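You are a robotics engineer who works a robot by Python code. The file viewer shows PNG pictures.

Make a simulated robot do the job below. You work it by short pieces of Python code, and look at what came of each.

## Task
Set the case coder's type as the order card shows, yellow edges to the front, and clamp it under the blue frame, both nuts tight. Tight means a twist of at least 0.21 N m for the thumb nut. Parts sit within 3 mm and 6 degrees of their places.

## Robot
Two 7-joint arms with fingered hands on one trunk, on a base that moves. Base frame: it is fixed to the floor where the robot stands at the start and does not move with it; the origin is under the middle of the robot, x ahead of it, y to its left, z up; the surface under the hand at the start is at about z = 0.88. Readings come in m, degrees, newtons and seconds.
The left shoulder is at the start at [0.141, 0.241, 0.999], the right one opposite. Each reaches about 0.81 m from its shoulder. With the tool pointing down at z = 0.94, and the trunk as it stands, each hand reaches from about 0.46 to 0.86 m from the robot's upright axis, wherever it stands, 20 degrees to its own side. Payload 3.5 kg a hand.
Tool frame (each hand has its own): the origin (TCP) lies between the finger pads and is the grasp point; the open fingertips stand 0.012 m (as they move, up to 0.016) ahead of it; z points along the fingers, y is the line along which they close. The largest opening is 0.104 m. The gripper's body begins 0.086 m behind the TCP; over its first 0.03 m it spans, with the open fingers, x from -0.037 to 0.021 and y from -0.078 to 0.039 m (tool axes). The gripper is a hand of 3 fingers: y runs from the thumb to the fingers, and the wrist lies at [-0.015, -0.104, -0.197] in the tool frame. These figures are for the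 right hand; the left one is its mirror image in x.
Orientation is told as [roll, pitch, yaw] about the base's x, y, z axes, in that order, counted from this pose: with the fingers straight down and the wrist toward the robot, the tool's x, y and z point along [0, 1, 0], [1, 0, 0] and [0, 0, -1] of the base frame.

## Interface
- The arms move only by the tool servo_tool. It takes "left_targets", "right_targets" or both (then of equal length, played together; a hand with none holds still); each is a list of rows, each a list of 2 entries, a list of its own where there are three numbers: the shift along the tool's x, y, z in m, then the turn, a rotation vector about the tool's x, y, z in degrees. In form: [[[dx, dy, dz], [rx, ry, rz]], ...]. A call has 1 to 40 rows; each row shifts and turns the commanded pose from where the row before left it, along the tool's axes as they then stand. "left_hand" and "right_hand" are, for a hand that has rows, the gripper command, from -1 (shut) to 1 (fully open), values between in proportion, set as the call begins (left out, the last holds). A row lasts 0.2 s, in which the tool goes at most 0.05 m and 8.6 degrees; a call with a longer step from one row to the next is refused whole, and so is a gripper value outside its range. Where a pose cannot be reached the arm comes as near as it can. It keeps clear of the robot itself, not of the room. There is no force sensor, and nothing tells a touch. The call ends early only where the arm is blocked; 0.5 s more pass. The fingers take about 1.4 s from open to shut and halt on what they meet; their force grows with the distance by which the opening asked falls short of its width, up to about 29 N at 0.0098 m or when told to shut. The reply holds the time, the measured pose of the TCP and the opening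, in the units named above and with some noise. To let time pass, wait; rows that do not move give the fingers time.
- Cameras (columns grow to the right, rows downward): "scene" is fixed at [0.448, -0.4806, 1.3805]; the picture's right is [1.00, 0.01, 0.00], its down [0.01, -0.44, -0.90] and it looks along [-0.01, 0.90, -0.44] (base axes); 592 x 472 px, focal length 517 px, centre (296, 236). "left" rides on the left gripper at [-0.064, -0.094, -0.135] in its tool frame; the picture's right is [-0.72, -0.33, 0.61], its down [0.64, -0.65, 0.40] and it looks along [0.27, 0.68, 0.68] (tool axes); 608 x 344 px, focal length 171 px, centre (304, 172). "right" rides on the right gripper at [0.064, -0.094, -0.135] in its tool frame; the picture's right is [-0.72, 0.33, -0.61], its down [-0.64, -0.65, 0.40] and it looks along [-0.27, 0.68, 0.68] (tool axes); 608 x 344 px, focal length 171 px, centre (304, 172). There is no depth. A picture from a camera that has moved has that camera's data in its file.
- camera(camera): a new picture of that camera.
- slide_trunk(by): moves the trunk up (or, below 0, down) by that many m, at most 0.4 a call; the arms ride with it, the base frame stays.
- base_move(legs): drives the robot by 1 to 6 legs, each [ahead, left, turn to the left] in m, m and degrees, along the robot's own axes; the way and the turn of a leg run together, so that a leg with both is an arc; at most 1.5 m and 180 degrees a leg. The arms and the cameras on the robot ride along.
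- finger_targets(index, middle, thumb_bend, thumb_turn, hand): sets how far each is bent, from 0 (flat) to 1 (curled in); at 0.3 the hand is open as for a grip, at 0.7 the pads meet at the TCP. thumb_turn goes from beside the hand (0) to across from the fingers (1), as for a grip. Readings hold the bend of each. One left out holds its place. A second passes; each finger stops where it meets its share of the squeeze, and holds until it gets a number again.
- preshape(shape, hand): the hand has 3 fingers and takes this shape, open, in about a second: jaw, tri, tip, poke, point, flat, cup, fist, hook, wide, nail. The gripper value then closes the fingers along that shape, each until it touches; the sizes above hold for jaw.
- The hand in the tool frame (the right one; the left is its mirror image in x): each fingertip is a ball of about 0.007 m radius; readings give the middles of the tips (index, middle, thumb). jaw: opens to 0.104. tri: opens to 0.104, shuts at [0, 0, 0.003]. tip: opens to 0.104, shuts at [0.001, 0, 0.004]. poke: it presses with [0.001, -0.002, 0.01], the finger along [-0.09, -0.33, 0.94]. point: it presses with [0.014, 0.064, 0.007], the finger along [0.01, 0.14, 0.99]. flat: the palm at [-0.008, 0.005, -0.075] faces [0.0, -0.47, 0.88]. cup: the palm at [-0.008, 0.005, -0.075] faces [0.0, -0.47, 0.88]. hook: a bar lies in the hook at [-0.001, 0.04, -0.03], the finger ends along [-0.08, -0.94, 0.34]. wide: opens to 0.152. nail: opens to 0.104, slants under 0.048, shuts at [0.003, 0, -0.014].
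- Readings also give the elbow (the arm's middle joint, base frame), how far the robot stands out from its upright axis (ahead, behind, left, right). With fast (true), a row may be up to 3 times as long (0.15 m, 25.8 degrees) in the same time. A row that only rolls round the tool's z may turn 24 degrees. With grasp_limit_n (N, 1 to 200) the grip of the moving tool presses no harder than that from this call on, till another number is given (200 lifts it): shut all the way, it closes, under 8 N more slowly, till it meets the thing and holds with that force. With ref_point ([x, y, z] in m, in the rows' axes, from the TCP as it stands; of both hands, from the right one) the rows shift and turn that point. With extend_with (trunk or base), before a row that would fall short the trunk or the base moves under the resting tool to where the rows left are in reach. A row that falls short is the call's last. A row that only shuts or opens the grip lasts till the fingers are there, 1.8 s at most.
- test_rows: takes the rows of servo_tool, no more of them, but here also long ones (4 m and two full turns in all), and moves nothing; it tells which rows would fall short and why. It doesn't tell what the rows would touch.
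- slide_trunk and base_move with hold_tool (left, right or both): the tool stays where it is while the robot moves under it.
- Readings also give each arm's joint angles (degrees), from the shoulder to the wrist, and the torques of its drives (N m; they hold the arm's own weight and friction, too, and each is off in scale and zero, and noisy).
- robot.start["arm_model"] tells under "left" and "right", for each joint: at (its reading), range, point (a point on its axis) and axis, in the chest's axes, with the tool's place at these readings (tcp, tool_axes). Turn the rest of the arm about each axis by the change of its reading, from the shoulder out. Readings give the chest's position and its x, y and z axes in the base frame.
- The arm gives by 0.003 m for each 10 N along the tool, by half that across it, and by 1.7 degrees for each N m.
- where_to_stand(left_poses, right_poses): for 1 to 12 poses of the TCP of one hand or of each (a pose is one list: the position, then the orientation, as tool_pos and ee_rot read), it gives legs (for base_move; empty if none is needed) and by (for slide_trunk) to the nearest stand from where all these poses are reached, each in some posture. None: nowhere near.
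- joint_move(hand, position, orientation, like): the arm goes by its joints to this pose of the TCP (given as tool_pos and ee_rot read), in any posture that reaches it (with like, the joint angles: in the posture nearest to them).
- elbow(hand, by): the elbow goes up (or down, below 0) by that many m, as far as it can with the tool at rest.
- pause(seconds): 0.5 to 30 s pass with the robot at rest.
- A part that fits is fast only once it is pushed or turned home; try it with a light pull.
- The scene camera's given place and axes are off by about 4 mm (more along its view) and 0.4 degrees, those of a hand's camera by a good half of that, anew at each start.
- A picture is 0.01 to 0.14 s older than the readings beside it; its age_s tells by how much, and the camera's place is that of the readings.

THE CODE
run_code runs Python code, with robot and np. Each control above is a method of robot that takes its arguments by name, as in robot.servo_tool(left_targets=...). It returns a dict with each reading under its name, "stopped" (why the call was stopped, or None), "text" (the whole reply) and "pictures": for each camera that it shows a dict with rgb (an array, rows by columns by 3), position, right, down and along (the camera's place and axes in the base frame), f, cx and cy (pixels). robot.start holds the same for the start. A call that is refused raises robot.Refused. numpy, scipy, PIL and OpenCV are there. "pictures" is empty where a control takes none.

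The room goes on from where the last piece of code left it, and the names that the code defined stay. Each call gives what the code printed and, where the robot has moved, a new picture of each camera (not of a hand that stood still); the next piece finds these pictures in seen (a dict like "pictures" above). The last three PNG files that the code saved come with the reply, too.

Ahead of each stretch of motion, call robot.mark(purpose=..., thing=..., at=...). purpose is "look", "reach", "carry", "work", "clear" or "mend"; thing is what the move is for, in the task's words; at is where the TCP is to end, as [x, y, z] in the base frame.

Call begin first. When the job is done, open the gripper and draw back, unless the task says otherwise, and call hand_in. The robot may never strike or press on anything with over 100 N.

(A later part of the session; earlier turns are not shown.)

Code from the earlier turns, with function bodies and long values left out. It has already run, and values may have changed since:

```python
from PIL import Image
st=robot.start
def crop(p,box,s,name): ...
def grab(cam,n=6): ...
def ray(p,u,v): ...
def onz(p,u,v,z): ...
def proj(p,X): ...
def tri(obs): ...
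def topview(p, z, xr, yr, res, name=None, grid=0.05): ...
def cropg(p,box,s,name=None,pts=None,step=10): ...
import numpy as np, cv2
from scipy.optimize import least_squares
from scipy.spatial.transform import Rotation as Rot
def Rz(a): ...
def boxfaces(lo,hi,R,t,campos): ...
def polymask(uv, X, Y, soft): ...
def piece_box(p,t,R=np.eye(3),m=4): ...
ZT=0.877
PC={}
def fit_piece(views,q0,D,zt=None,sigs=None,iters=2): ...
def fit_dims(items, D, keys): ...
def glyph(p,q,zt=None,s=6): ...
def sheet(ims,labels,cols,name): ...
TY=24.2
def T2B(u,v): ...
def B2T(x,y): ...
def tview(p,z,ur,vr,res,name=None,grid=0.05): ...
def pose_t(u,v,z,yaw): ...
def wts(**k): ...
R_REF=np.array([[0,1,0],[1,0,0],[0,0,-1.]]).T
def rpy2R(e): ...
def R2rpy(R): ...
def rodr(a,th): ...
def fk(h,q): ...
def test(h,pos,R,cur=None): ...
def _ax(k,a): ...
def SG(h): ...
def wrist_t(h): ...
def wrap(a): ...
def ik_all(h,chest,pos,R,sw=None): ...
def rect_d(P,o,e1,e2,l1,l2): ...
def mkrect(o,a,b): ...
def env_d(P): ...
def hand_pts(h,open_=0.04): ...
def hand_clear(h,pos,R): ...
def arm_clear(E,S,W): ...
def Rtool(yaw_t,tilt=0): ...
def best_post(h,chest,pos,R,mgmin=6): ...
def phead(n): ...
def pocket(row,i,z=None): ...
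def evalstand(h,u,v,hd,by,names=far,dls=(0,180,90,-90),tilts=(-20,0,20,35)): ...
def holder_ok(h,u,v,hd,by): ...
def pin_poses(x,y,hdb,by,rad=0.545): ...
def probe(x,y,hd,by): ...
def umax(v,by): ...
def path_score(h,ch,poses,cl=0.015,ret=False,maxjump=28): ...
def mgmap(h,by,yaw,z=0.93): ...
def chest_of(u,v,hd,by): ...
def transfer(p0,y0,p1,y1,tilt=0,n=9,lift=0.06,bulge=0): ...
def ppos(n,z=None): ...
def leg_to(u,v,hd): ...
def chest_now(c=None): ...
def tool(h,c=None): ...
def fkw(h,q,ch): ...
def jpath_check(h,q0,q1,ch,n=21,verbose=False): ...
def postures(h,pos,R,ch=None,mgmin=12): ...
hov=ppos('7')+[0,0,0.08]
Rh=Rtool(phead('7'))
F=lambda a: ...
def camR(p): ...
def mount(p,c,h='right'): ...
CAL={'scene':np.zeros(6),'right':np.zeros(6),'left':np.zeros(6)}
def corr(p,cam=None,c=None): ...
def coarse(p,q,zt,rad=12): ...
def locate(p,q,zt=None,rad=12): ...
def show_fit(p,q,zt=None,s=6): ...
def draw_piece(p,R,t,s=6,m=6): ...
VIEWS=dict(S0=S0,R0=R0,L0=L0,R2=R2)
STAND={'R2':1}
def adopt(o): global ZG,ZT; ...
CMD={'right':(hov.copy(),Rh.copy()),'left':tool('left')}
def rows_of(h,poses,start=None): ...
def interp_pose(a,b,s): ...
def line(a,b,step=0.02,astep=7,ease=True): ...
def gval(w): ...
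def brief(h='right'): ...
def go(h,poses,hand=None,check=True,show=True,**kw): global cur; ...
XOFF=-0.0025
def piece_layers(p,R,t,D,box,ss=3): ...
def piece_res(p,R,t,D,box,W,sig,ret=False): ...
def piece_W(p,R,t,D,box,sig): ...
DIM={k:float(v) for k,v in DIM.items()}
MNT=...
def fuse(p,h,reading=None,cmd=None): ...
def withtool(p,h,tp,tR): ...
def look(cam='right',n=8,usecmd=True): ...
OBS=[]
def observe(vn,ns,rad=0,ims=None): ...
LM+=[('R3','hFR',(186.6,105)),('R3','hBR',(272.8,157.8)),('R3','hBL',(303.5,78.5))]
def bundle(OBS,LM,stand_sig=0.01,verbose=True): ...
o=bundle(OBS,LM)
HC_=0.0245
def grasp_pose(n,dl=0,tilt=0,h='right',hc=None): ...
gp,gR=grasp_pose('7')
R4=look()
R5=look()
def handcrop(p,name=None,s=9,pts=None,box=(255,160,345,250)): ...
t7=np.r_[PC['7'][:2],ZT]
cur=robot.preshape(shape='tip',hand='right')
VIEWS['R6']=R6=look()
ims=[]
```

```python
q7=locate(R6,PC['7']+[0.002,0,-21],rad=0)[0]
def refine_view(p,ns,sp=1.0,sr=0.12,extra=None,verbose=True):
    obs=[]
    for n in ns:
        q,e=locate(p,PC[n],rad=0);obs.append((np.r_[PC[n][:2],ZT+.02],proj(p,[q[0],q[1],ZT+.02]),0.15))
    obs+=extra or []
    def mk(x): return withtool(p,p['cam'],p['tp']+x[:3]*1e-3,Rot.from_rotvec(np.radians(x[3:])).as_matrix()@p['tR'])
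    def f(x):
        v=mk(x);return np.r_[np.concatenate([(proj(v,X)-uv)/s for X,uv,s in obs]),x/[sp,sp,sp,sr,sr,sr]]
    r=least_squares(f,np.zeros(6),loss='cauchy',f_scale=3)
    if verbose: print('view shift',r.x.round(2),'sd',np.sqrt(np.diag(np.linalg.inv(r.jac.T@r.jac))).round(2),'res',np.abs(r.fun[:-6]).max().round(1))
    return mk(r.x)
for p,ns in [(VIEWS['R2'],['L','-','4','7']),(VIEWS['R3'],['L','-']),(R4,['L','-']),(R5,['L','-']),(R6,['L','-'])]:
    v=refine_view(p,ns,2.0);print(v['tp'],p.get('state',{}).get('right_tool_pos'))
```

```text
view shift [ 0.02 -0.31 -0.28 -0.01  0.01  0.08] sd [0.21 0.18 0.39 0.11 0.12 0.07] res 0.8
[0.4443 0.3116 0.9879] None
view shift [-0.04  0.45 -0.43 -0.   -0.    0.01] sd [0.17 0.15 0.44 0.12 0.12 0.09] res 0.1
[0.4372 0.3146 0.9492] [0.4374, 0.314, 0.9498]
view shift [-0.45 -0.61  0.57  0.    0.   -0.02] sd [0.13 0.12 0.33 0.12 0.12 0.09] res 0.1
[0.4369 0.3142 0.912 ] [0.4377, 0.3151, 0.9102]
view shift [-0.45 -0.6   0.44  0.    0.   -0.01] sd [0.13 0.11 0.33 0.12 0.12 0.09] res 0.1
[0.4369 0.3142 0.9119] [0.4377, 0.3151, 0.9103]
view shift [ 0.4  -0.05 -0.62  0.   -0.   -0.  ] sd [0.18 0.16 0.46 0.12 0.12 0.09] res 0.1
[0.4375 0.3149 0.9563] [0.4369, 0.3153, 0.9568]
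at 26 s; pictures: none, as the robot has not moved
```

```python
def fuse(p,h,reading=None,cmd=None):
    raw=p.get('raw',p);R=camR(raw);U,_,Vt=np.linalg.svd(R);R=U@Vt;mt,mR=MNT[h]
    tR=R@mR.T;L=[((raw['position']-tR@mt,tR),0.25)]
    if reading is not None: L.append((reading,.25))
    if cmd is not None: L.append((cmd,1.))
    w=np.array([l[1] for l in L]);w/=w.sum()
    tp=sum(l[0][0]*a for l,a in zip(L,w));tR=Rot.from_matrix([l[0][1] for l in L]).mean(w).as_matrix()
    return withtool(p,h,tp,tR)
v=refine_view(R6,['L','-']);PC['7b']=PC['7'].copy()
OBS=[(a,'7b' if b=='7' else b,c,d) for a,b,c,d in OBS]
PC['7']=locate(v,q7,rad=0)[0];print(PC['7'])
XOFF=0.0005
gp,gR=grasp_pose('7')
robot.mark(purpose='reach',thing='type 7',at=F(gp))
a=(gp+[0,0,0.022],gR)
go('right',line(CMD['right'],a,0.012,5)+line(a,(gp,gR),0.01),hand=gval(0.034))
R7=look()
go('right',[CMD['right']],hand=-1,grasp_limit_n=8,check=False)
R8=look()
t7=np.r_[PC['7'][:2],ZT]
sheet([handcrop(R7,s=7),handcrop(R8,s=7),draw_piece(R7,Rz(PC['7'][2]),t7,10),draw_piece(R8,Rz(PC['7'][2]),t7,10)],['open','shut','',''],2,'b.png')
```

```text
view shift [ 0.38 -0.07 -0.53 -0.   -0.01  0.  ] sd [0.18 0.16 0.43 0.12 0.12 0.09] res 0.2
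[ 0.4424  0.3146 80.3454]
t 29.4 stopped None | right pos [0.4431 0.3133 0.9131] rpy [0.0, -0.2, 80.7] err mm [ 0.2 -1.2  0.6] deg [ 0.2 -0.   0.4] w 0.0365
   q [-11.8, 33.1, 5.6, 96.6, 55.6, -54.5, -38.2] elbow(t) [ 0.232 -0.099  1.154] tau [3.34, 7.24, 3.8, 4.66, 0.3, 0.38, 0.13]
   tips [[0.0002, 0.0235, 0.0044], [-0.0089, -0.0043, -0.0464], [0.0, -0.0257, 0.002]] [0.57, 0.93, 0.55, 1.0]
    ["right joints allow a turn about the tool's z of: [60.0, -160.0]"]
t 30.7 stopped None | right pos [0.4431 0.313  0.9131] rpy [0.0, -0.2, 80.7] err mm [ 0.2 -1.5  0.6] deg [ 0.2 -0.   0.4] w 0.0135
   q [-11.9, 33.1, 5.7, 96.7, 55.6, -54.5, -38.2] elbow(t) [ 0.232 -0.099  1.154] tau [3.94, 7.86, 3.92, 4.15, 0.45, 0.49, 0.04]
   tips [[0.0006, 0.0125, 0.0028], [-0.0099, -0.0042, -0.0489], [-0.0003, -0.0175, 0.0023]] [0.66, 0.94, 0.64, 1.0]
    ["right joints allow a turn about the tool's z of: [60.0, -160.0]"]
at 31 s; pictures: scene, right, b.png
```

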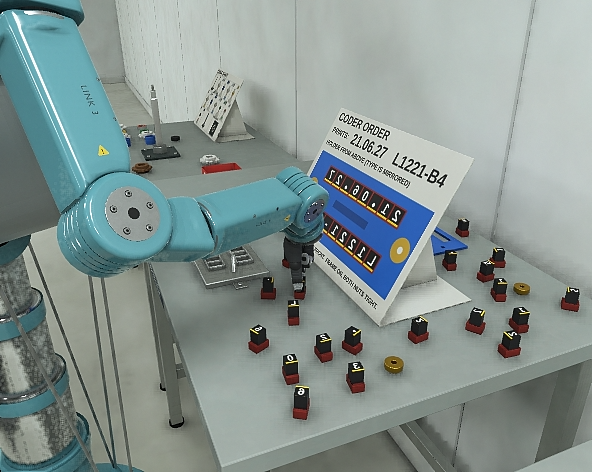

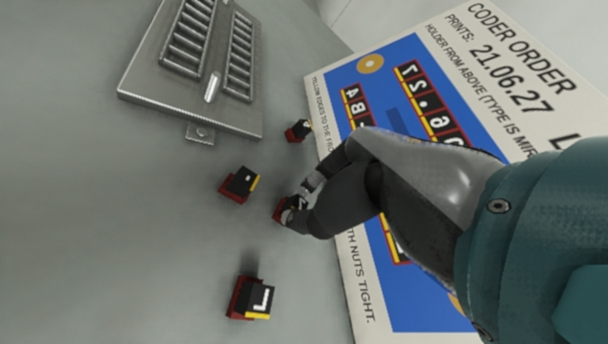

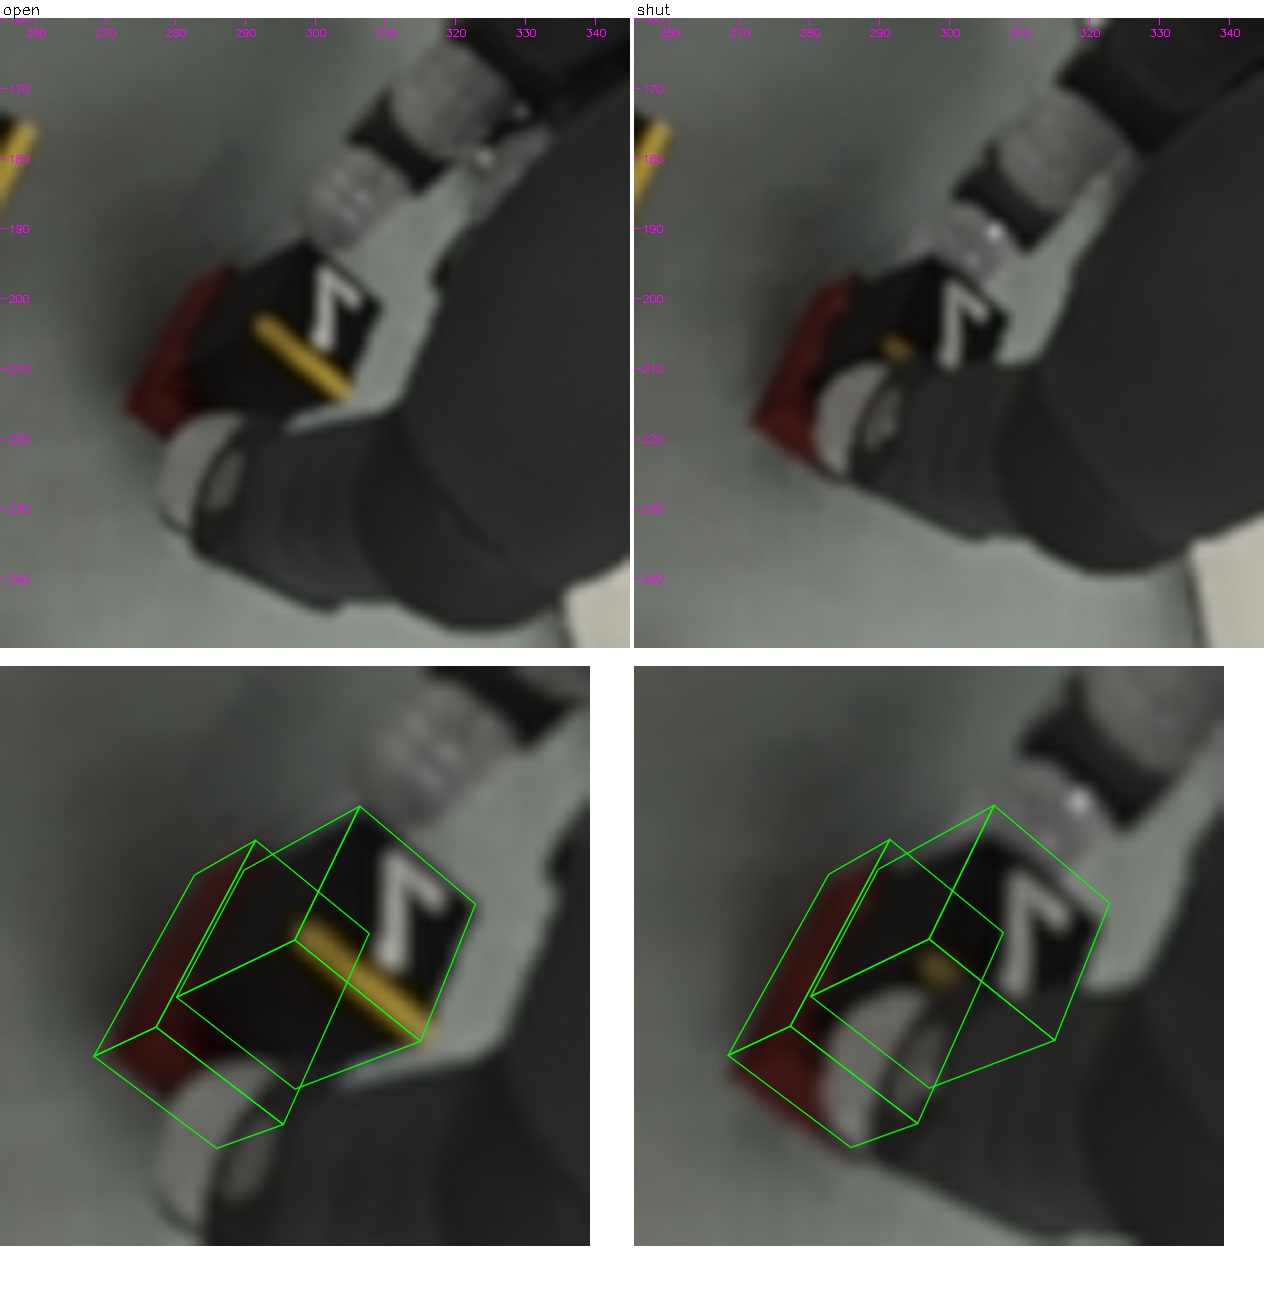

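```python
VIEWS['R7']=refine_view(R7,['L','-','4']);VIEWS['S1']=corr(VIEWS['S1'])
HP=dict(x=0.2742,y=0.4785,yaw=23.3,zt=0.9005,pitch=0.0225,ro=0.0285,pl=0.0305)
def hR(H=None): H=H or HP;return Rz(H['yaw']),np.array([H['x'],H['y'],0])
def hview(p,z,res=0.00025,xr=0.07,yr=(-0.145,0.145),H=None,draw=True):
    H=H or HP;R,t=hR(H);a=np.arange(xr,-xr,-res);b=np.arange(yr[1],yr[0],-res);A,B=np.meshgrid(a,b,indexing='ij')
    P=np.stack([A,B,np.full_like(A,z)],-1)@R.T+t;uv=proj(p,P).astype(np.float32)
    im=cv2.remap(p['rgb'],uv[...,0]-.5,uv[...,1]-.5,cv2.INTER_CUBIC)
    if draw:
        for s in(-1,1):
            for e in(-1,1):
                for i in range(9): cv2.drawMarker(im,(int(round((yr[1]-(i-4)*H['pitch'])/res)),int(round((xr-s*H['ro']-e*H['pl']/2)/res))),(0,255,0),0,7,1)
    return im
from scipy.ndimage import map_coordinates
def wall_obs(p,H=None,rng=0.003,keep=None):
    """ridge points of the wall tops: (row sign, kind, index, along, pixel)"""
    H=H or HP;R,t=hR(H);g=p['rgb'].astype(float).mean(-1);out=[];d=np.arange(-rng,rng+1e-9,0.0001)
    segs=[]
    for s in(-1,1):
        for i in range(9): segs.append((s,'c',i,0))
        for e in(-1,1):
            for i in range(8): segs.append((s,'l',i,e))
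    for sg in segs:
        c,tdir,n=wall_geo(sg,H);L=0.009 if sg[1]=='c' else 0.006
        P=(c+np.linspace(-L,L,9)[:,None,None]*tdir+d[None,:,None]*n)@R.T+t;uv=proj(p,P)
        if uv.min()<2 or uv[...,0].max()>g.shape[1]-2 or uv[...,1].max()>g.shape[0]-2: continue
        if keep is not None and not keep(uv[4,len(d)//2]): continue
        if 'mask' in p and p['mask'][uv[...,1].astype(int),uv[...,0].astype(int)].min()<.5: continue
        pr=map_coordinates(g,[uv[...,1]-.5,uv[...,0]-.5],order=3,prefilter=True).mean(0) if False else cv2.remap(g.astype(np.float32),np.float32(uv[...,0]-.5),np.float32(uv[...,1]-.5),cv2.INTER_CUBIC).mean(0)
        k=pr.argmax()
        if k<3 or k>len(d)-4: continue
        lo=max(pr[:k].min(),pr[k:].min())
        if pr[k]-lo<6: continue
        w=np.clip(pr-(lo+0.4*(pr[k]-lo)),0,None);dd=(w*d).sum()/w.sum()
        out.append((sg,proj(p,(c+dd*n)@R.T+t),dd,pr[k]-lo))
    return out
def wall_geo(sg,H):
    s,k,i,e=sg
    if k=='c': return np.array([s*H['ro'],(i-4)*H['pitch'],H['zt']]),np.array([1.,0,0]),np.array([0,1.,0])
    return np.array([s*H['ro']+e*H['pl']/2,(i-3.5)*H['pitch'],H['zt']]),np.array([0,1.,0]),np.array([1.,0,0])
def wall_res(p,obs,H):
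    R,t=hR(H);r=[]
    for sg,uv,_,_ in obs:
        c,td,n=wall_geo(sg,H);a=proj(p,c@R.T+t);b=proj(p,(c+td*.002)@R.T+t);e=(b-a)/np.linalg.norm(b-a);r.append(e[0]*(uv[1]-a[1])-e[1]*(uv[0]-a[0]))
    return np.array(r)
def fit_holder(vs,keys,H=None):
    H=dict(H or HP);sc={k:(1 if k=='yaw' else 1e3) for k in keys}
    for it in range(3):
        ob=[wall_obs(p,H,0.005 if it==0 else 0.0035) for p in vs]
        def f(z):
            H2=dict(H);H2.update({k:v/sc[k] for k,v in zip(keys,z)});return np.concatenate([wall_res(p,o,H2) for p,o in zip(vs,ob)])
        r=least_squares(f,[H[k]*sc[k] for k in keys],loss='cauchy',f_scale=.4);H.update({k:float(v/sc[k]) for k,v in zip(keys,r.x)})
    print({k:round(v,5) for k,v in H.items()},[(len(o),np.median(np.abs(wall_res(p,o,H))).round(2)) for p,o in zip(vs,ob)]);return H
HP=fit_holder([VIEWS[k] for k in['R2','R3','R7','L0','S1']],list(HP))
sheet([hview(VIEWS[k],HP['zt'],0.0004) for k in['R2','R3','R7','L0']],['R2','R3','R7','L0'],2,'a.png')
```

```text
view shift [-0.03  0.18 -0.31 -0.01  0.01  0.11] sd [0.11 0.09 0.22 0.09 0.12 0.07] res 0.9
{'x': 0.27354, 'y': 0.47861, 'yaw': 23.32384, 'zt': 0.90212, 'pitch': 0.02181, 'ro': 0.02798, 'pl': 0.03101} [(50, np.float64(0.15)), (50, np.float64(0.17)), (42, np.float64(0.07)), (45, np.float64(0.14)), (49, np.float64(0.19))]
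at 31 s; pictures: a.png
```

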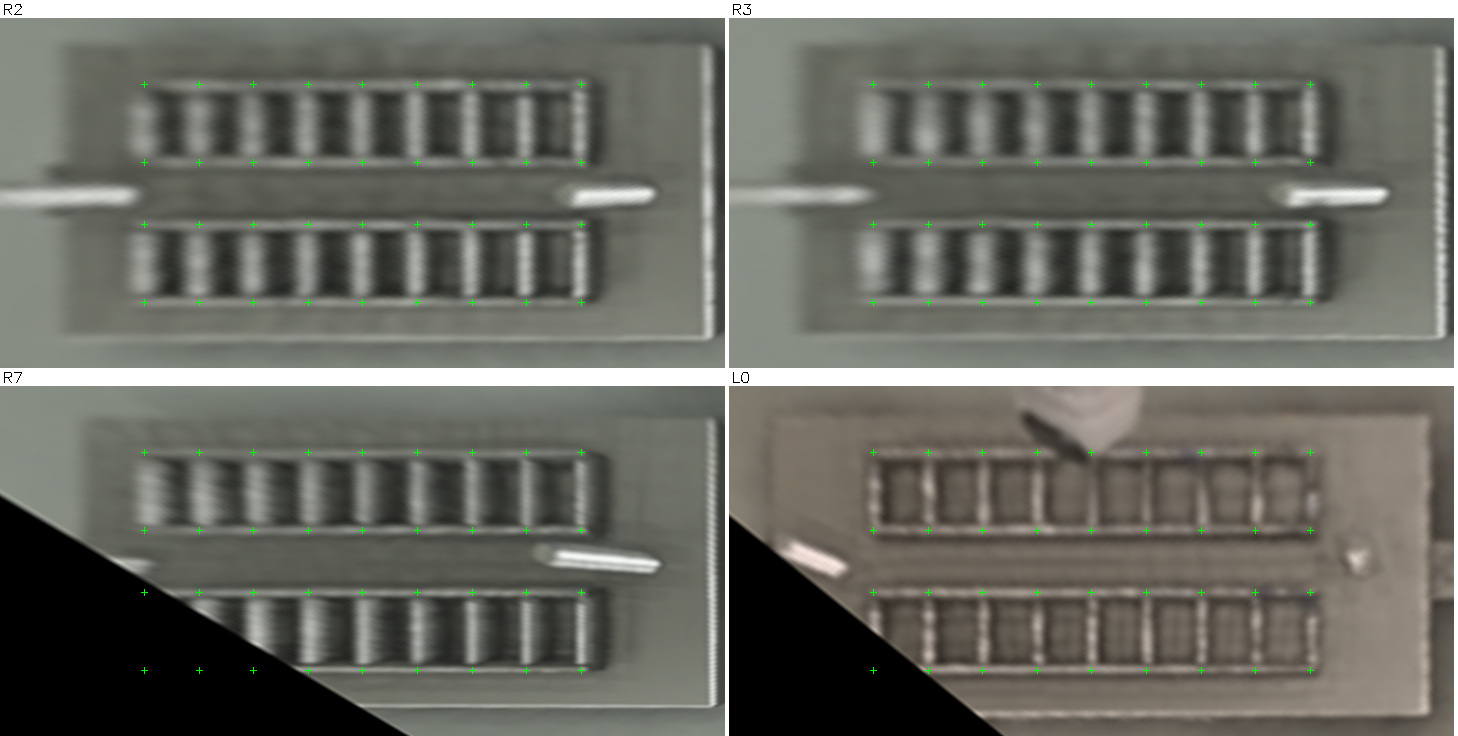

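```python
ZP=0.8955
def pocket(row,i):
    R,t=hR();return np.array([HP['ro']*(1 if row=='b' else -1),(3.5-i)*HP['pitch'],ZP])@R.T+t
def P6(pose,near_yaw=None):
    e=Rot.from_matrix(R_REF.T@pose[1]).as_euler('ZYX',degrees=True);y=wrap(-e[0]-TY)
    if near_yaw is not None: y=near_yaw+wrap(y-near_yaw)
    return np.r_[pose[0],y,e[1],e[2]]
def PR(v): return np.array(v[:3],float),R_REF@Rot.from_euler('ZYX',[-(v[3]+TY),v[4],v[5]],degrees=True).as_matrix()
def flow(W,rad=0.03,v=0.042,w=7.8,v0=0.008,v1=0.005,acc=0.009):
    """smooth rows through 6-vectors W (first = start)"""
    W=[np.array(x,float) for x in W];met=lambda d:max(np.linalg.norm(d[:3]),np.linalg.norm(d[3:])*0.002)
    rad=[rad]*len(W) if np.isscalar(rad) else [0]+list(rad)
    pts=[W[0]]
    for i in range(1,len(W)):
        if i<len(W)-1:
            a,b=W[i-1]-W[i],W[i+1]-W[i];la,lb=max(met(a),1e-9),max(met(b),1e-9)
            A=W[i]+a*min(rad[i]/la,0.5 if i>1 else .9);B=W[i]+b*min(rad[i]/lb,0.5 if i<len(W)-2 else .9)
            pts+=list(np.linspace(pts[-1],A,40)[1:])+[(1-s)**2*A+2*s*(1-s)*W[i]+s*s*B for s in np.linspace(0,1,30)[1:]]
        else: pts+=list(np.linspace(pts[-1],W[i],40)[1:])
    pts=np.array(pts);Rm=Rot.from_euler('ZYX',np.c_[-pts[:,3],pts[:,4],pts[:,5]],degrees=True)
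    dp=np.linalg.norm(np.diff(pts[:,:3],axis=0),axis=1);da=np.degrees((Rm[:-1].inv()*Rm[1:]).magnitude())
    ds=np.maximum(dp,da*v/w)+1e-9;s=np.cumsum(ds)-ds/2;L=ds.sum()
    sp=np.minimum(v,np.minimum(np.sqrt(v0**2+2*acc*s),np.sqrt(v1**2+2*acc*(L-s))))
    T=np.r_[0,np.cumsum(ds/sp)];n=max(1,int(np.ceil(T[-1])))
    return [PR([np.interp(t,T,pts[:,k]) for k in range(6)]) for t in np.arange(1,n+1)/n*T[-1]]
def thumb_mask(p,grow=1.2):
    tt=np.array(p['state'][p['cam']+'_fingertips'][2]);s=-SG(p['cam'])
    u=proj(p,p['tp']+p['tR']@tt)
    ref=proj(R8,R8['tp']+R8['tR']@np.array(R8['state']['right_fingertips'][2]))
    poly=np.array([[281,219],[281.3,214],[284,210.5],[288,209],[293,209.5],[300,209.7],[307,209],[312,208],[316,201],[320,190],[330,178],[360,178],[360,250],[315,242],[300,234],[287,228],[283,224]],float)
    poly=poly+(u-ref)*np.clip(1-(poly[:,:1]-288)/55,0,1)
    m=np.zeros((344*4,608*4),np.uint8);cv2.fillPoly(m,[np.int32(poly*4)],255)
    m=cv2.dilate(m,cv2.getStructuringElement(cv2.MORPH_ELLIPSE,(int(grow*8)+1,)*2))
    return (cv2.resize(m,(608,344),interpolation=cv2.INTER_AREA)<40).astype(float)
def fit_held(p,T0,sp=(1.5,1.5,0.5),sr=(3,3,3),noise=22.):
    """T0=(t,R): piece in the tool frame; turns about the grip point"""
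    p=dict(p);p['mask']=thumb_mask(p);c=np.array([0,0,HC_])
    def pose(x):
        R=Rot.from_rotvec(np.radians(x[3:])).as_matrix()@T0[1];t=T0[0]+T0[1]@c+x[:3]*1e-3-R@c;return t,R
    x=np.zeros(6)
    for it in range(3):
        t,R=pose(x);Rw,tw=p['tR']@R,p['tp']+p['tR']@t;b=piece_box(p,tw,Rw);W=piece_W(p,Rw,tw,DIM,b,p['sig'])
        def f(z):
            t,R=pose(z-10);return np.r_[piece_res(p,p['tR']@R,p['tp']+p['tR']@t,DIM,b,W,p['sig'])/noise,(z-10)/np.r_[sp,sr]]
        r=least_squares(f,x+10,diff_step=0.01,loss='soft_l1',f_scale=.7,max_nfev=15);x=r.x-10
    sd=np.sqrt(np.diag(np.linalg.inv(r.jac.T@r.jac)));t,R=pose(x)
    print('held: change',x.round(2),'sd',sd.round(2),'grip pt',((t+R@c)*1e3).round(2),'rms',np.sqrt(np.mean(r.fun[:-6]**2)).round(3))
    return t,R
def held_from_world(p,q): return p['tR'].T@(np.r_[q[:2],ZT]-p['tp']),p['tR'].T@Rz(q[2])
def show_held(p,T,s=10): return draw_piece(p,p['tR']@T[1],p['tp']+p['tR']@T[0],s)
V8=withtool(R8,'right',VIEWS['R7']['tp'],VIEWS['R7']['tR'])
T0=held_from_world(V8,PC['7']);print(T0[0]+T0[1]@[0,0,HC_])
Ta=fit_held(VIEWS['R7'],T0);T0=(T0[0]+[0,-.002,0],T0[1]);TH=fit_held(V8,T0)
def place_pose(row,i,T,dz=0):
    R=Rz(HP['yaw'])@T[1].T;return pocket(row,i)+[0,0,dz]-R@T[0],R
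ZC=0.976
def carry(h,goal,gyaw=None,syaw=None,via=(),zc=None,**kw):
    a=P6(CMD[h],syaw);b=P6(goal,gyaw);zc=zc or ZC
    a1=a.copy();a1[2]=max(zc,a[2]);b1=b.copy();b1[2]=max(zc,b[2])
    W=[a]+([a1] if a1[2]-a[2]>.002 else [])+[np.array(x) for x in via]+([b1] if b1[2]-b[2]>.002 else [])+[b]
    return flow(W,**kw)
HOV=0.0115
goal=place_pose('b',0,TH,HOV);print(P6(goal))
path=carry('right',goal);print(np.array([np.r_[p@Rz(TY),P6((p,R))[3:]] for p,R in path]).round(3))
print(robot.test_rows(right_targets=rows_of('right',path))['text'])
sheet([show_held(VIEWS['R7'],Ta),show_held(V8,TH)],['',''],2,'a.png')
```

```text
[0.0005 0.0003 0.0036]
held: change [-1.09  1.61  2.25 -0.03  0.89  1.13] sd [0.18 0.25 0.35 0.38 0.43 0.61] grip pt [-0.61  1.92  5.81] rms 0.144
held: change [-1.29  0.71  2.02 -2.13  1.99 -4.32] sd [0.31 0.51 0.73 0.54 0.49 0.84] grip pt [-0.8  -0.97  5.58] rms 0.149
[ 0.2698  0.5611  0.937  -4.9523 -2.0373  2.0138]
[[ 0.533  0.105  0.924 56.145  0.     0.   ]
 [ 0.533  0.105  0.943 56.145  0.     0.   ]
 [ 0.532  0.112  0.968 54.71  -0.048  0.047]
 [ 0.526  0.143  0.976 48.466 -0.256  0.253]
 [ 0.519  0.178  0.976 41.235 -0.497  0.491]
 [ 0.512  0.213  0.976 34.001 -0.738  0.73 ]
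 [ 0.506  0.248  0.976 26.767 -0.98   0.968]
 [ 0.499  0.283  0.976 19.535 -1.221  1.207]
 [ 0.492  0.318  0.976 12.303 -1.462  1.445]
 [ 0.486  0.352  0.976  5.203 -1.699  1.679]
 [ 0.48   0.381  0.975 -0.701 -1.896  1.874]
 [ 0.477  0.398  0.961 -4.387 -2.018  1.995]
 [ 0.476  0.401  0.946 -4.952 -2.037  2.014]
 [ 0.476  0.401  0.937 -4.952 -2.037  2.014]]
every row is in reach
right fingertips at the last pose, as now bent (base frame): [[0.281, 0.565, 0.932], [0.27, 0.553, 0.986], [0.253, 0.555, 0.934]]
at 31 s; pictures: scene, a.png
```

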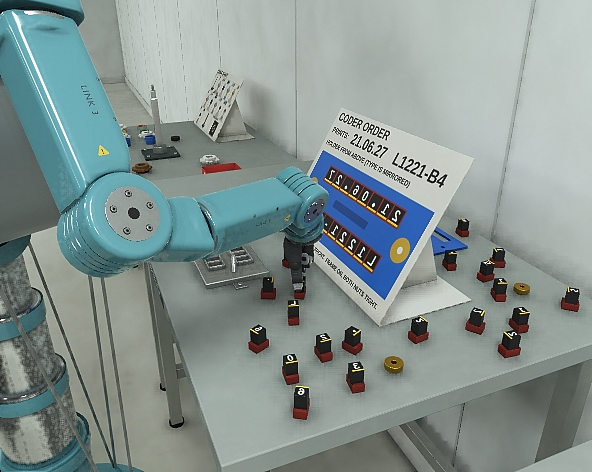

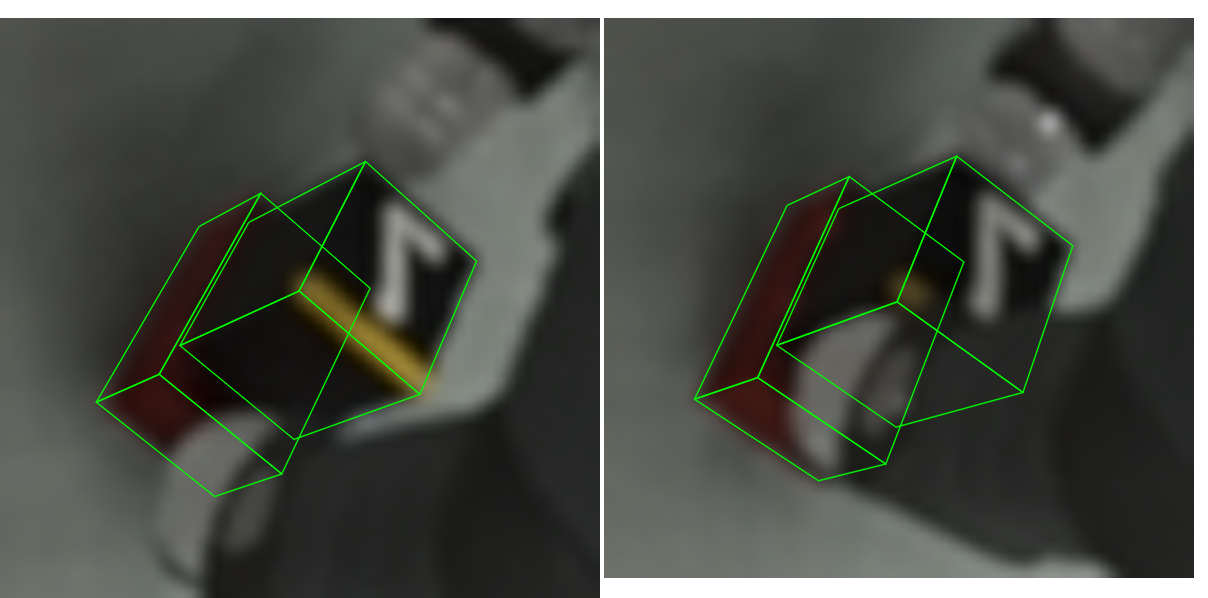

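```python
GA=np.arange(-0.010,0.01001,0.00025)
def glyph_tex(p,R,t):
    X,Y=np.meshgrid(GA,GA,indexing='ij');uv=proj(p,np.stack([X,Y,np.full_like(X,DIM['H'])],-1)@R.T+t).astype(np.float32)
    im=cv2.remap(p['rgb'].astype(np.float32),uv[...,0]-.5,uv[...,1]-.5,cv2.INTER_CUBIC)
    ins=(X>-0.0056)&(X<0.0074)&(np.abs(Y)<0.006);b=im[...,2]
    lo=np.percentile(b[ins],15);hi=b[ins].max()
    return (np.clip((b-lo)/(hi-lo),0,1)*cv2.GaussianBlur(ins.astype(np.float32),(0,0),1.5)).astype(np.float32)
def glyph_layer(p,R,t,tex,box):
    x0,y0,x1,y1=box;c=np.array([[-1,-1],[-1,1],[1,1],[1,-1]])*0.01
    uv=proj(p,np.c_[c,np.full(4,DIM['H'])]@R.T+t)-[x0+.5,y0+.5]
    Hm=cv2.getPerspectiveTransform(np.float32(uv),np.float32((c[:,::-1]+.01)/.00025))
    X,Y=np.meshgrid(np.arange(x1-x0),np.arange(y1-y0));P=np.stack([X,Y,np.ones_like(X)],-1)@Hm.T
    return map_coordinates(tex,[P[...,1]/P[...,2],P[...,0]/P[...,2]],order=1)
def held_res(p,R,t,box,W,tex,ret=False):
    Ls=cv2.GaussianBlur(piece_layers(p,R,t,DIM,box),(0,0),p['sig']);G=glyph_layer(p,R,t,tex,box)
    x0,y0,x1,y1=box;I=p['rgb'][y0:y1,x0:x1].astype(float);bg=1-Ls[...,:3].sum(-1)
    gx,gy=np.meshgrid(np.linspace(-1,1,x1-x0),np.linspace(-1,1,y1-y0));r=Ls[...,0]
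    rb=[np.exp(-((gx-a)**2+(gy-b)**2)/0.25) for a in(-.8,-.27,.27,.8) for b in(-.8,-.27,.27,.8)]
    A=np.stack([r,Ls[...,1],Ls[...,2],bg,G,Ls[...,4],Ls[...,5],r*gx,r*gy]+[bg*x for x in rb],-1).reshape(-1,25)
    w=W.reshape(-1,1);prior=np.zeros((25,3));prior[:5]=[[60,20,18],[20,20,20],[130,110,45],[90,92,88],[100,100,100]];lam=np.r_[.3,.3,.25,.1,.1,.8,.8,.6,.6,[.5]*16]
    C=np.linalg.solve((A*w).T@(A*w)+np.diag(lam**2),(A*w).T@(I.reshape(-1,3)*w)+(lam**2)[:,None]*prior);M=A@C
    if ret: return M.reshape(I.shape),I
    return np.r_[((M-I.reshape(-1,3))*w).ravel(),((C-prior)*lam[:,None]).ravel()]
def fit_held(p,T0,tex,sp=(1.5,.5,0.1),sr=(2,2,3),noise=14.,tag='held'):
    p=dict(p);p['mask']=thumb_mask(p)*p.get('mask',1);c=np.array([0,0,HC_])
    def pose(x):
        R=Rot.from_rotvec(np.radians(x[3:])).as_matrix()@T0[1];return T0[0]+T0[1]@c+x[:3]*1e-3-R@c,R
    x=np.zeros(6)
    for it in range(3):
        t,R=pose(x);Rw,tw=p['tR']@R,p['tp']+p['tR']@t;b=piece_box(p,tw,Rw)
        W=cv2.dilate((piece_layers(p,Rw,tw,DIM,b)[...,:3].sum(-1)>0.1).astype(np.uint8),cv2.getStructuringElement(cv2.MORPH_ELLIPSE,(5,5)))*p['mask'][b[1]:b[3],b[0]:b[2]]
        def f(z):
            t,R=pose(z-10);e=held_res(p,p['tR']@R,p['tp']+p['tR']@t,b,W,tex)
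            return np.r_[e/np.sqrt(np.sqrt(1+(e/10)**2))/noise,(z-10)/np.r_[sp,sr]]
        r=least_squares(f,x+10,diff_step=0.01,max_nfev=15);x=r.x-10
    sd=np.sqrt(np.diag(np.linalg.inv(r.jac.T@r.jac)));t,R=pose(x)
    print(tag,'change',x.round(2),'sd',sd.round(2),'grip pt',((t+R@c)*1e3).round(2),'foot',(t*1e3).round(2),'rms',(noise*np.sqrt((r.fun[:-6]**2).sum()/W.sum()/3)).round(1))
    M,I=held_res(p,p['tR']@R,p['tp']+p['tR']@t,b,W,tex,True)
    global DBG
    DBG=cv2.resize(np.uint8(np.clip(np.concatenate([I*1.6,M*1.6*(.4+.6*W[...,None]),128+3*(I-M)*W[...,None]],1),0,255)),None,fx=6,fy=6,interpolation=cv2.INTER_CUBIC)
    return t,R
V7=VIEWS['R7'];T0=held_from_world(V7,PC['7'])
TEX=glyph_tex(V7,Rz(PC['7'][2]),np.r_[PC['7'][:2],ZT])
Ta=fit_held(V7,T0,TEX,sp=(1.5,1.5,.1),tag='open');d1=DBG
TH=fit_held(V8,(T0[0]+[0,-.0025,0],T0[1]),TEX,sp=(1.5,1.5,.1));d2=DBG
sheet([d1,d2],['',''],1,'a.png')
```

```text
open change [-0.18  0.32  0.21 -0.52 -0.46  0.63] sd [0.06 0.08 0.08 0.24 0.29 0.29] grip pt [0.3  0.63 3.77] foot [ 0.09  0.84 28.26] rms 4.6
held change [-0.21  0.25  0.16 -2.41 -0.5  -1.38] sd [0.07 0.08 0.09 0.28 0.3  0.46] grip pt [ 0.27 -1.93  3.72] foot [ 0.06 -0.91 28.19] rms 5.0
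at 31 s; pictures: a.png
```

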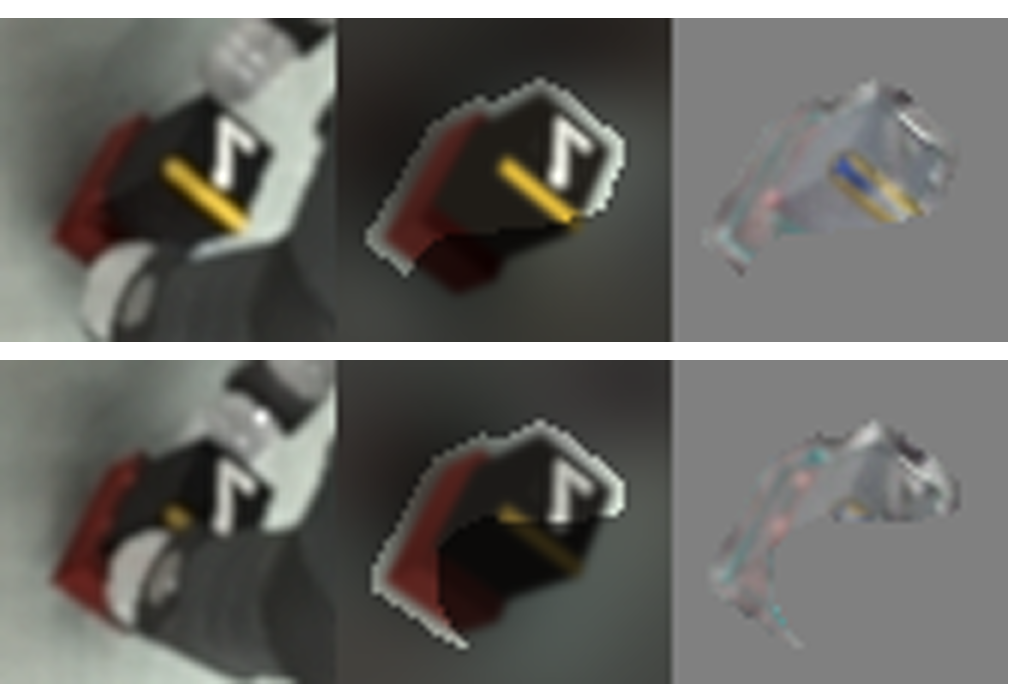

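```python
def Tmul(A,B): return A[0]+A[1]@B[0],A[1]@B[1]
def Tinv(A): return -A[1].T@A[0],A[1].T
BIAS=Tmul(Tinv(Ta),T0)
THc=Tmul(TH,BIAS)
goal=place_pose('b',0,THc,HOV);print(P6(goal))
robot.mark(purpose='carry',thing='type 7',at=F(place_pose('b',0,THc)[0]))
go('right',carry('right',goal))
R9=look();S9=look('scene',2)
TH2=fit_held(R9,TH,TEX,sp=(1.,1.,.15))
def draw_holder(p,im,box,s,z=None,col=(0,255,0)):
    R,t=hR()
    for sg in(-1,1):
        for e in(-1,1):
            for i in range(9):
                uv=(proj(p,np.array([sg*HP['ro']+e*HP['pl']/2,(i-4)*HP['pitch'],z or HP['zt']])@R.T+t)-box[:2])*s
                if np.abs(uv).max()<5000: cv2.drawMarker(im,(int(uv[0]),int(uv[1])),col,0,7,1)
    return im
bx=(170,130,400,344);Image.fromarray(draw_holder(R9,cropg(R9,bx,5),bx,5)).save('a.png')
bx=(180,190,260,280);sheet([DBG,draw_holder(S9,cropg(S9,bx,8),bx,8)],['',''],1,'b.png')
```

```text
[ 0.2714  0.5602  0.9349 -2.6842  0.0632  1.8444]
t 33.8 stopped None | right pos [0.2715 0.5609 0.9359] rpy [0.1, 1.8, 21.5] err mm [0.1 0.7 1. ] deg [ 0.1 -0.  -0. ] w 0.0116
   q [17.4, -1.2, -39.2, 85.1, -23.3, -85.2, 68.6] elbow(t) [0.265 0.137 1.122] tau [8.51, -2.32, 1.3, 5.49, -0.41, 0.42, 0.02]
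   tips [[0.0006, 0.0125, 0.0028], [-0.0091, -0.003, -0.058], [0.0003, -0.0161, 0.0028]] [0.65, 1.0, 0.64, 1.0]
    ["right joints allow a turn about the tool's z of: [10.0, -160.0]"]
held change [0.38 0.07 0.41 3.97 1.67 1.93] sd [0.06 0.08 0.11 0.19 0.19 0.32] grip pt [ 0.65 -1.86  4.13] foot [ 1.14 -2.54 28.61] rms 6.5
at 34 s; pictures: scene, right, a.png, b.png
```

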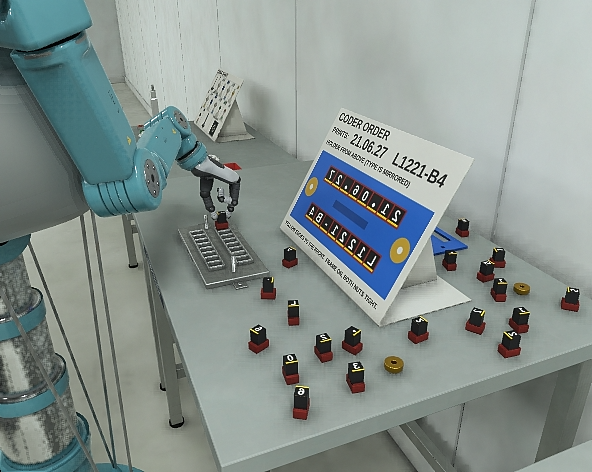

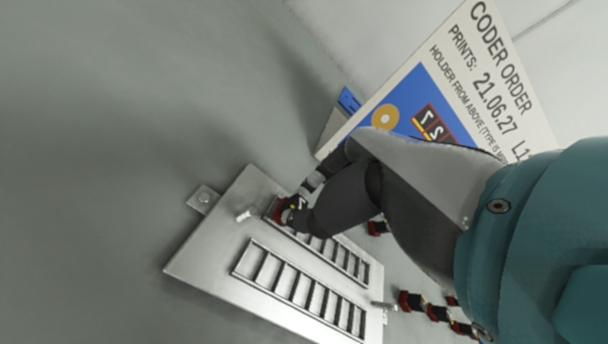

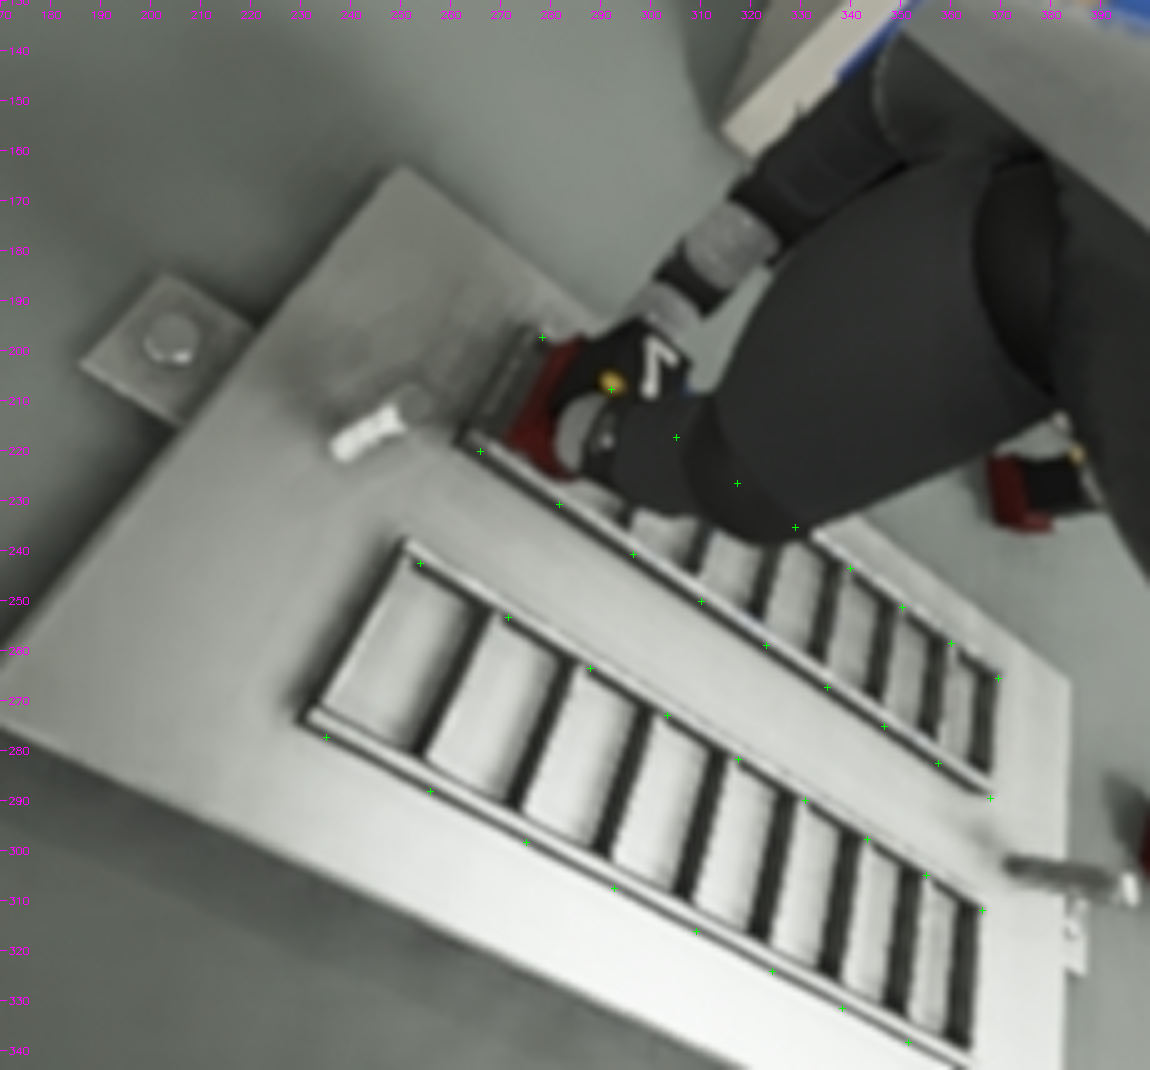

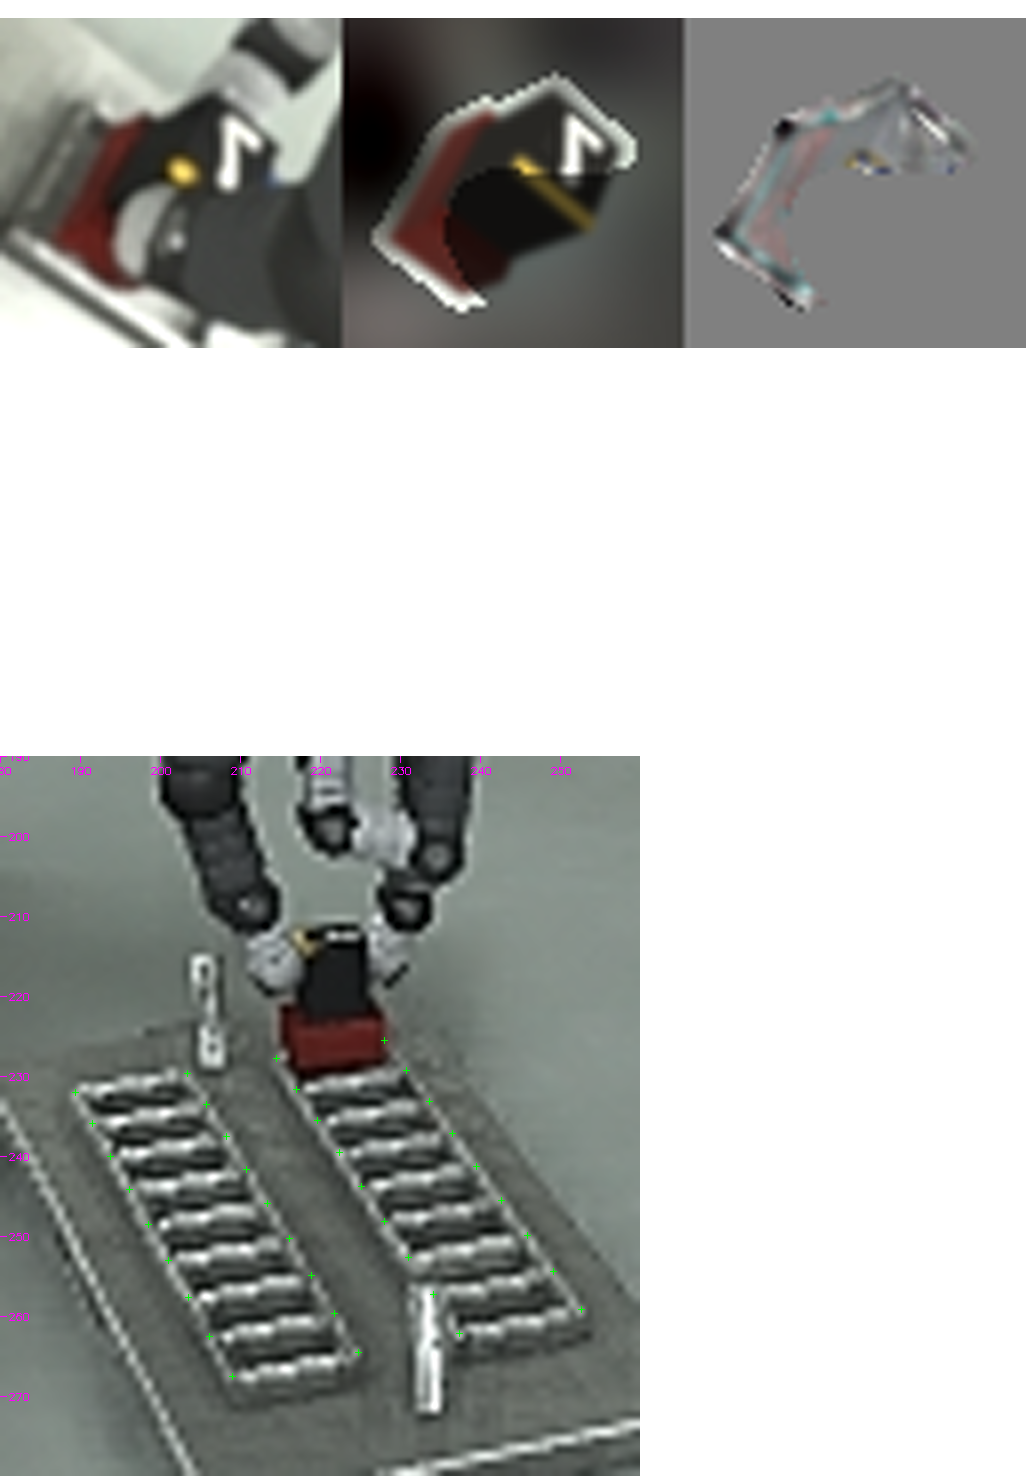

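```python
R9=look(n=24);VIEWS['R9']=R9;STAND['R9']=1
Image.fromarray(np.r_[hview(R9,HP['zt'],0.0002,0.065,(-0.14,0.16))]).save('a.png')
cropg(R9,(215,185,325,315),10,'b.png')
cropg(R9,(340,200,500,344),7,'c.png',pts=[proj(R9,ppos(n,ZT+DIM['H'])) for n in ['L','-','4','2a','.a','0','3','6']])
print((R9['position']-[HP['x'],HP['y'],0])@Rz(HP['yaw']))
```

```text
[-0.0581  0.1424  1.0733]
at 34 s; pictures: a.png, b.png, c.png
```

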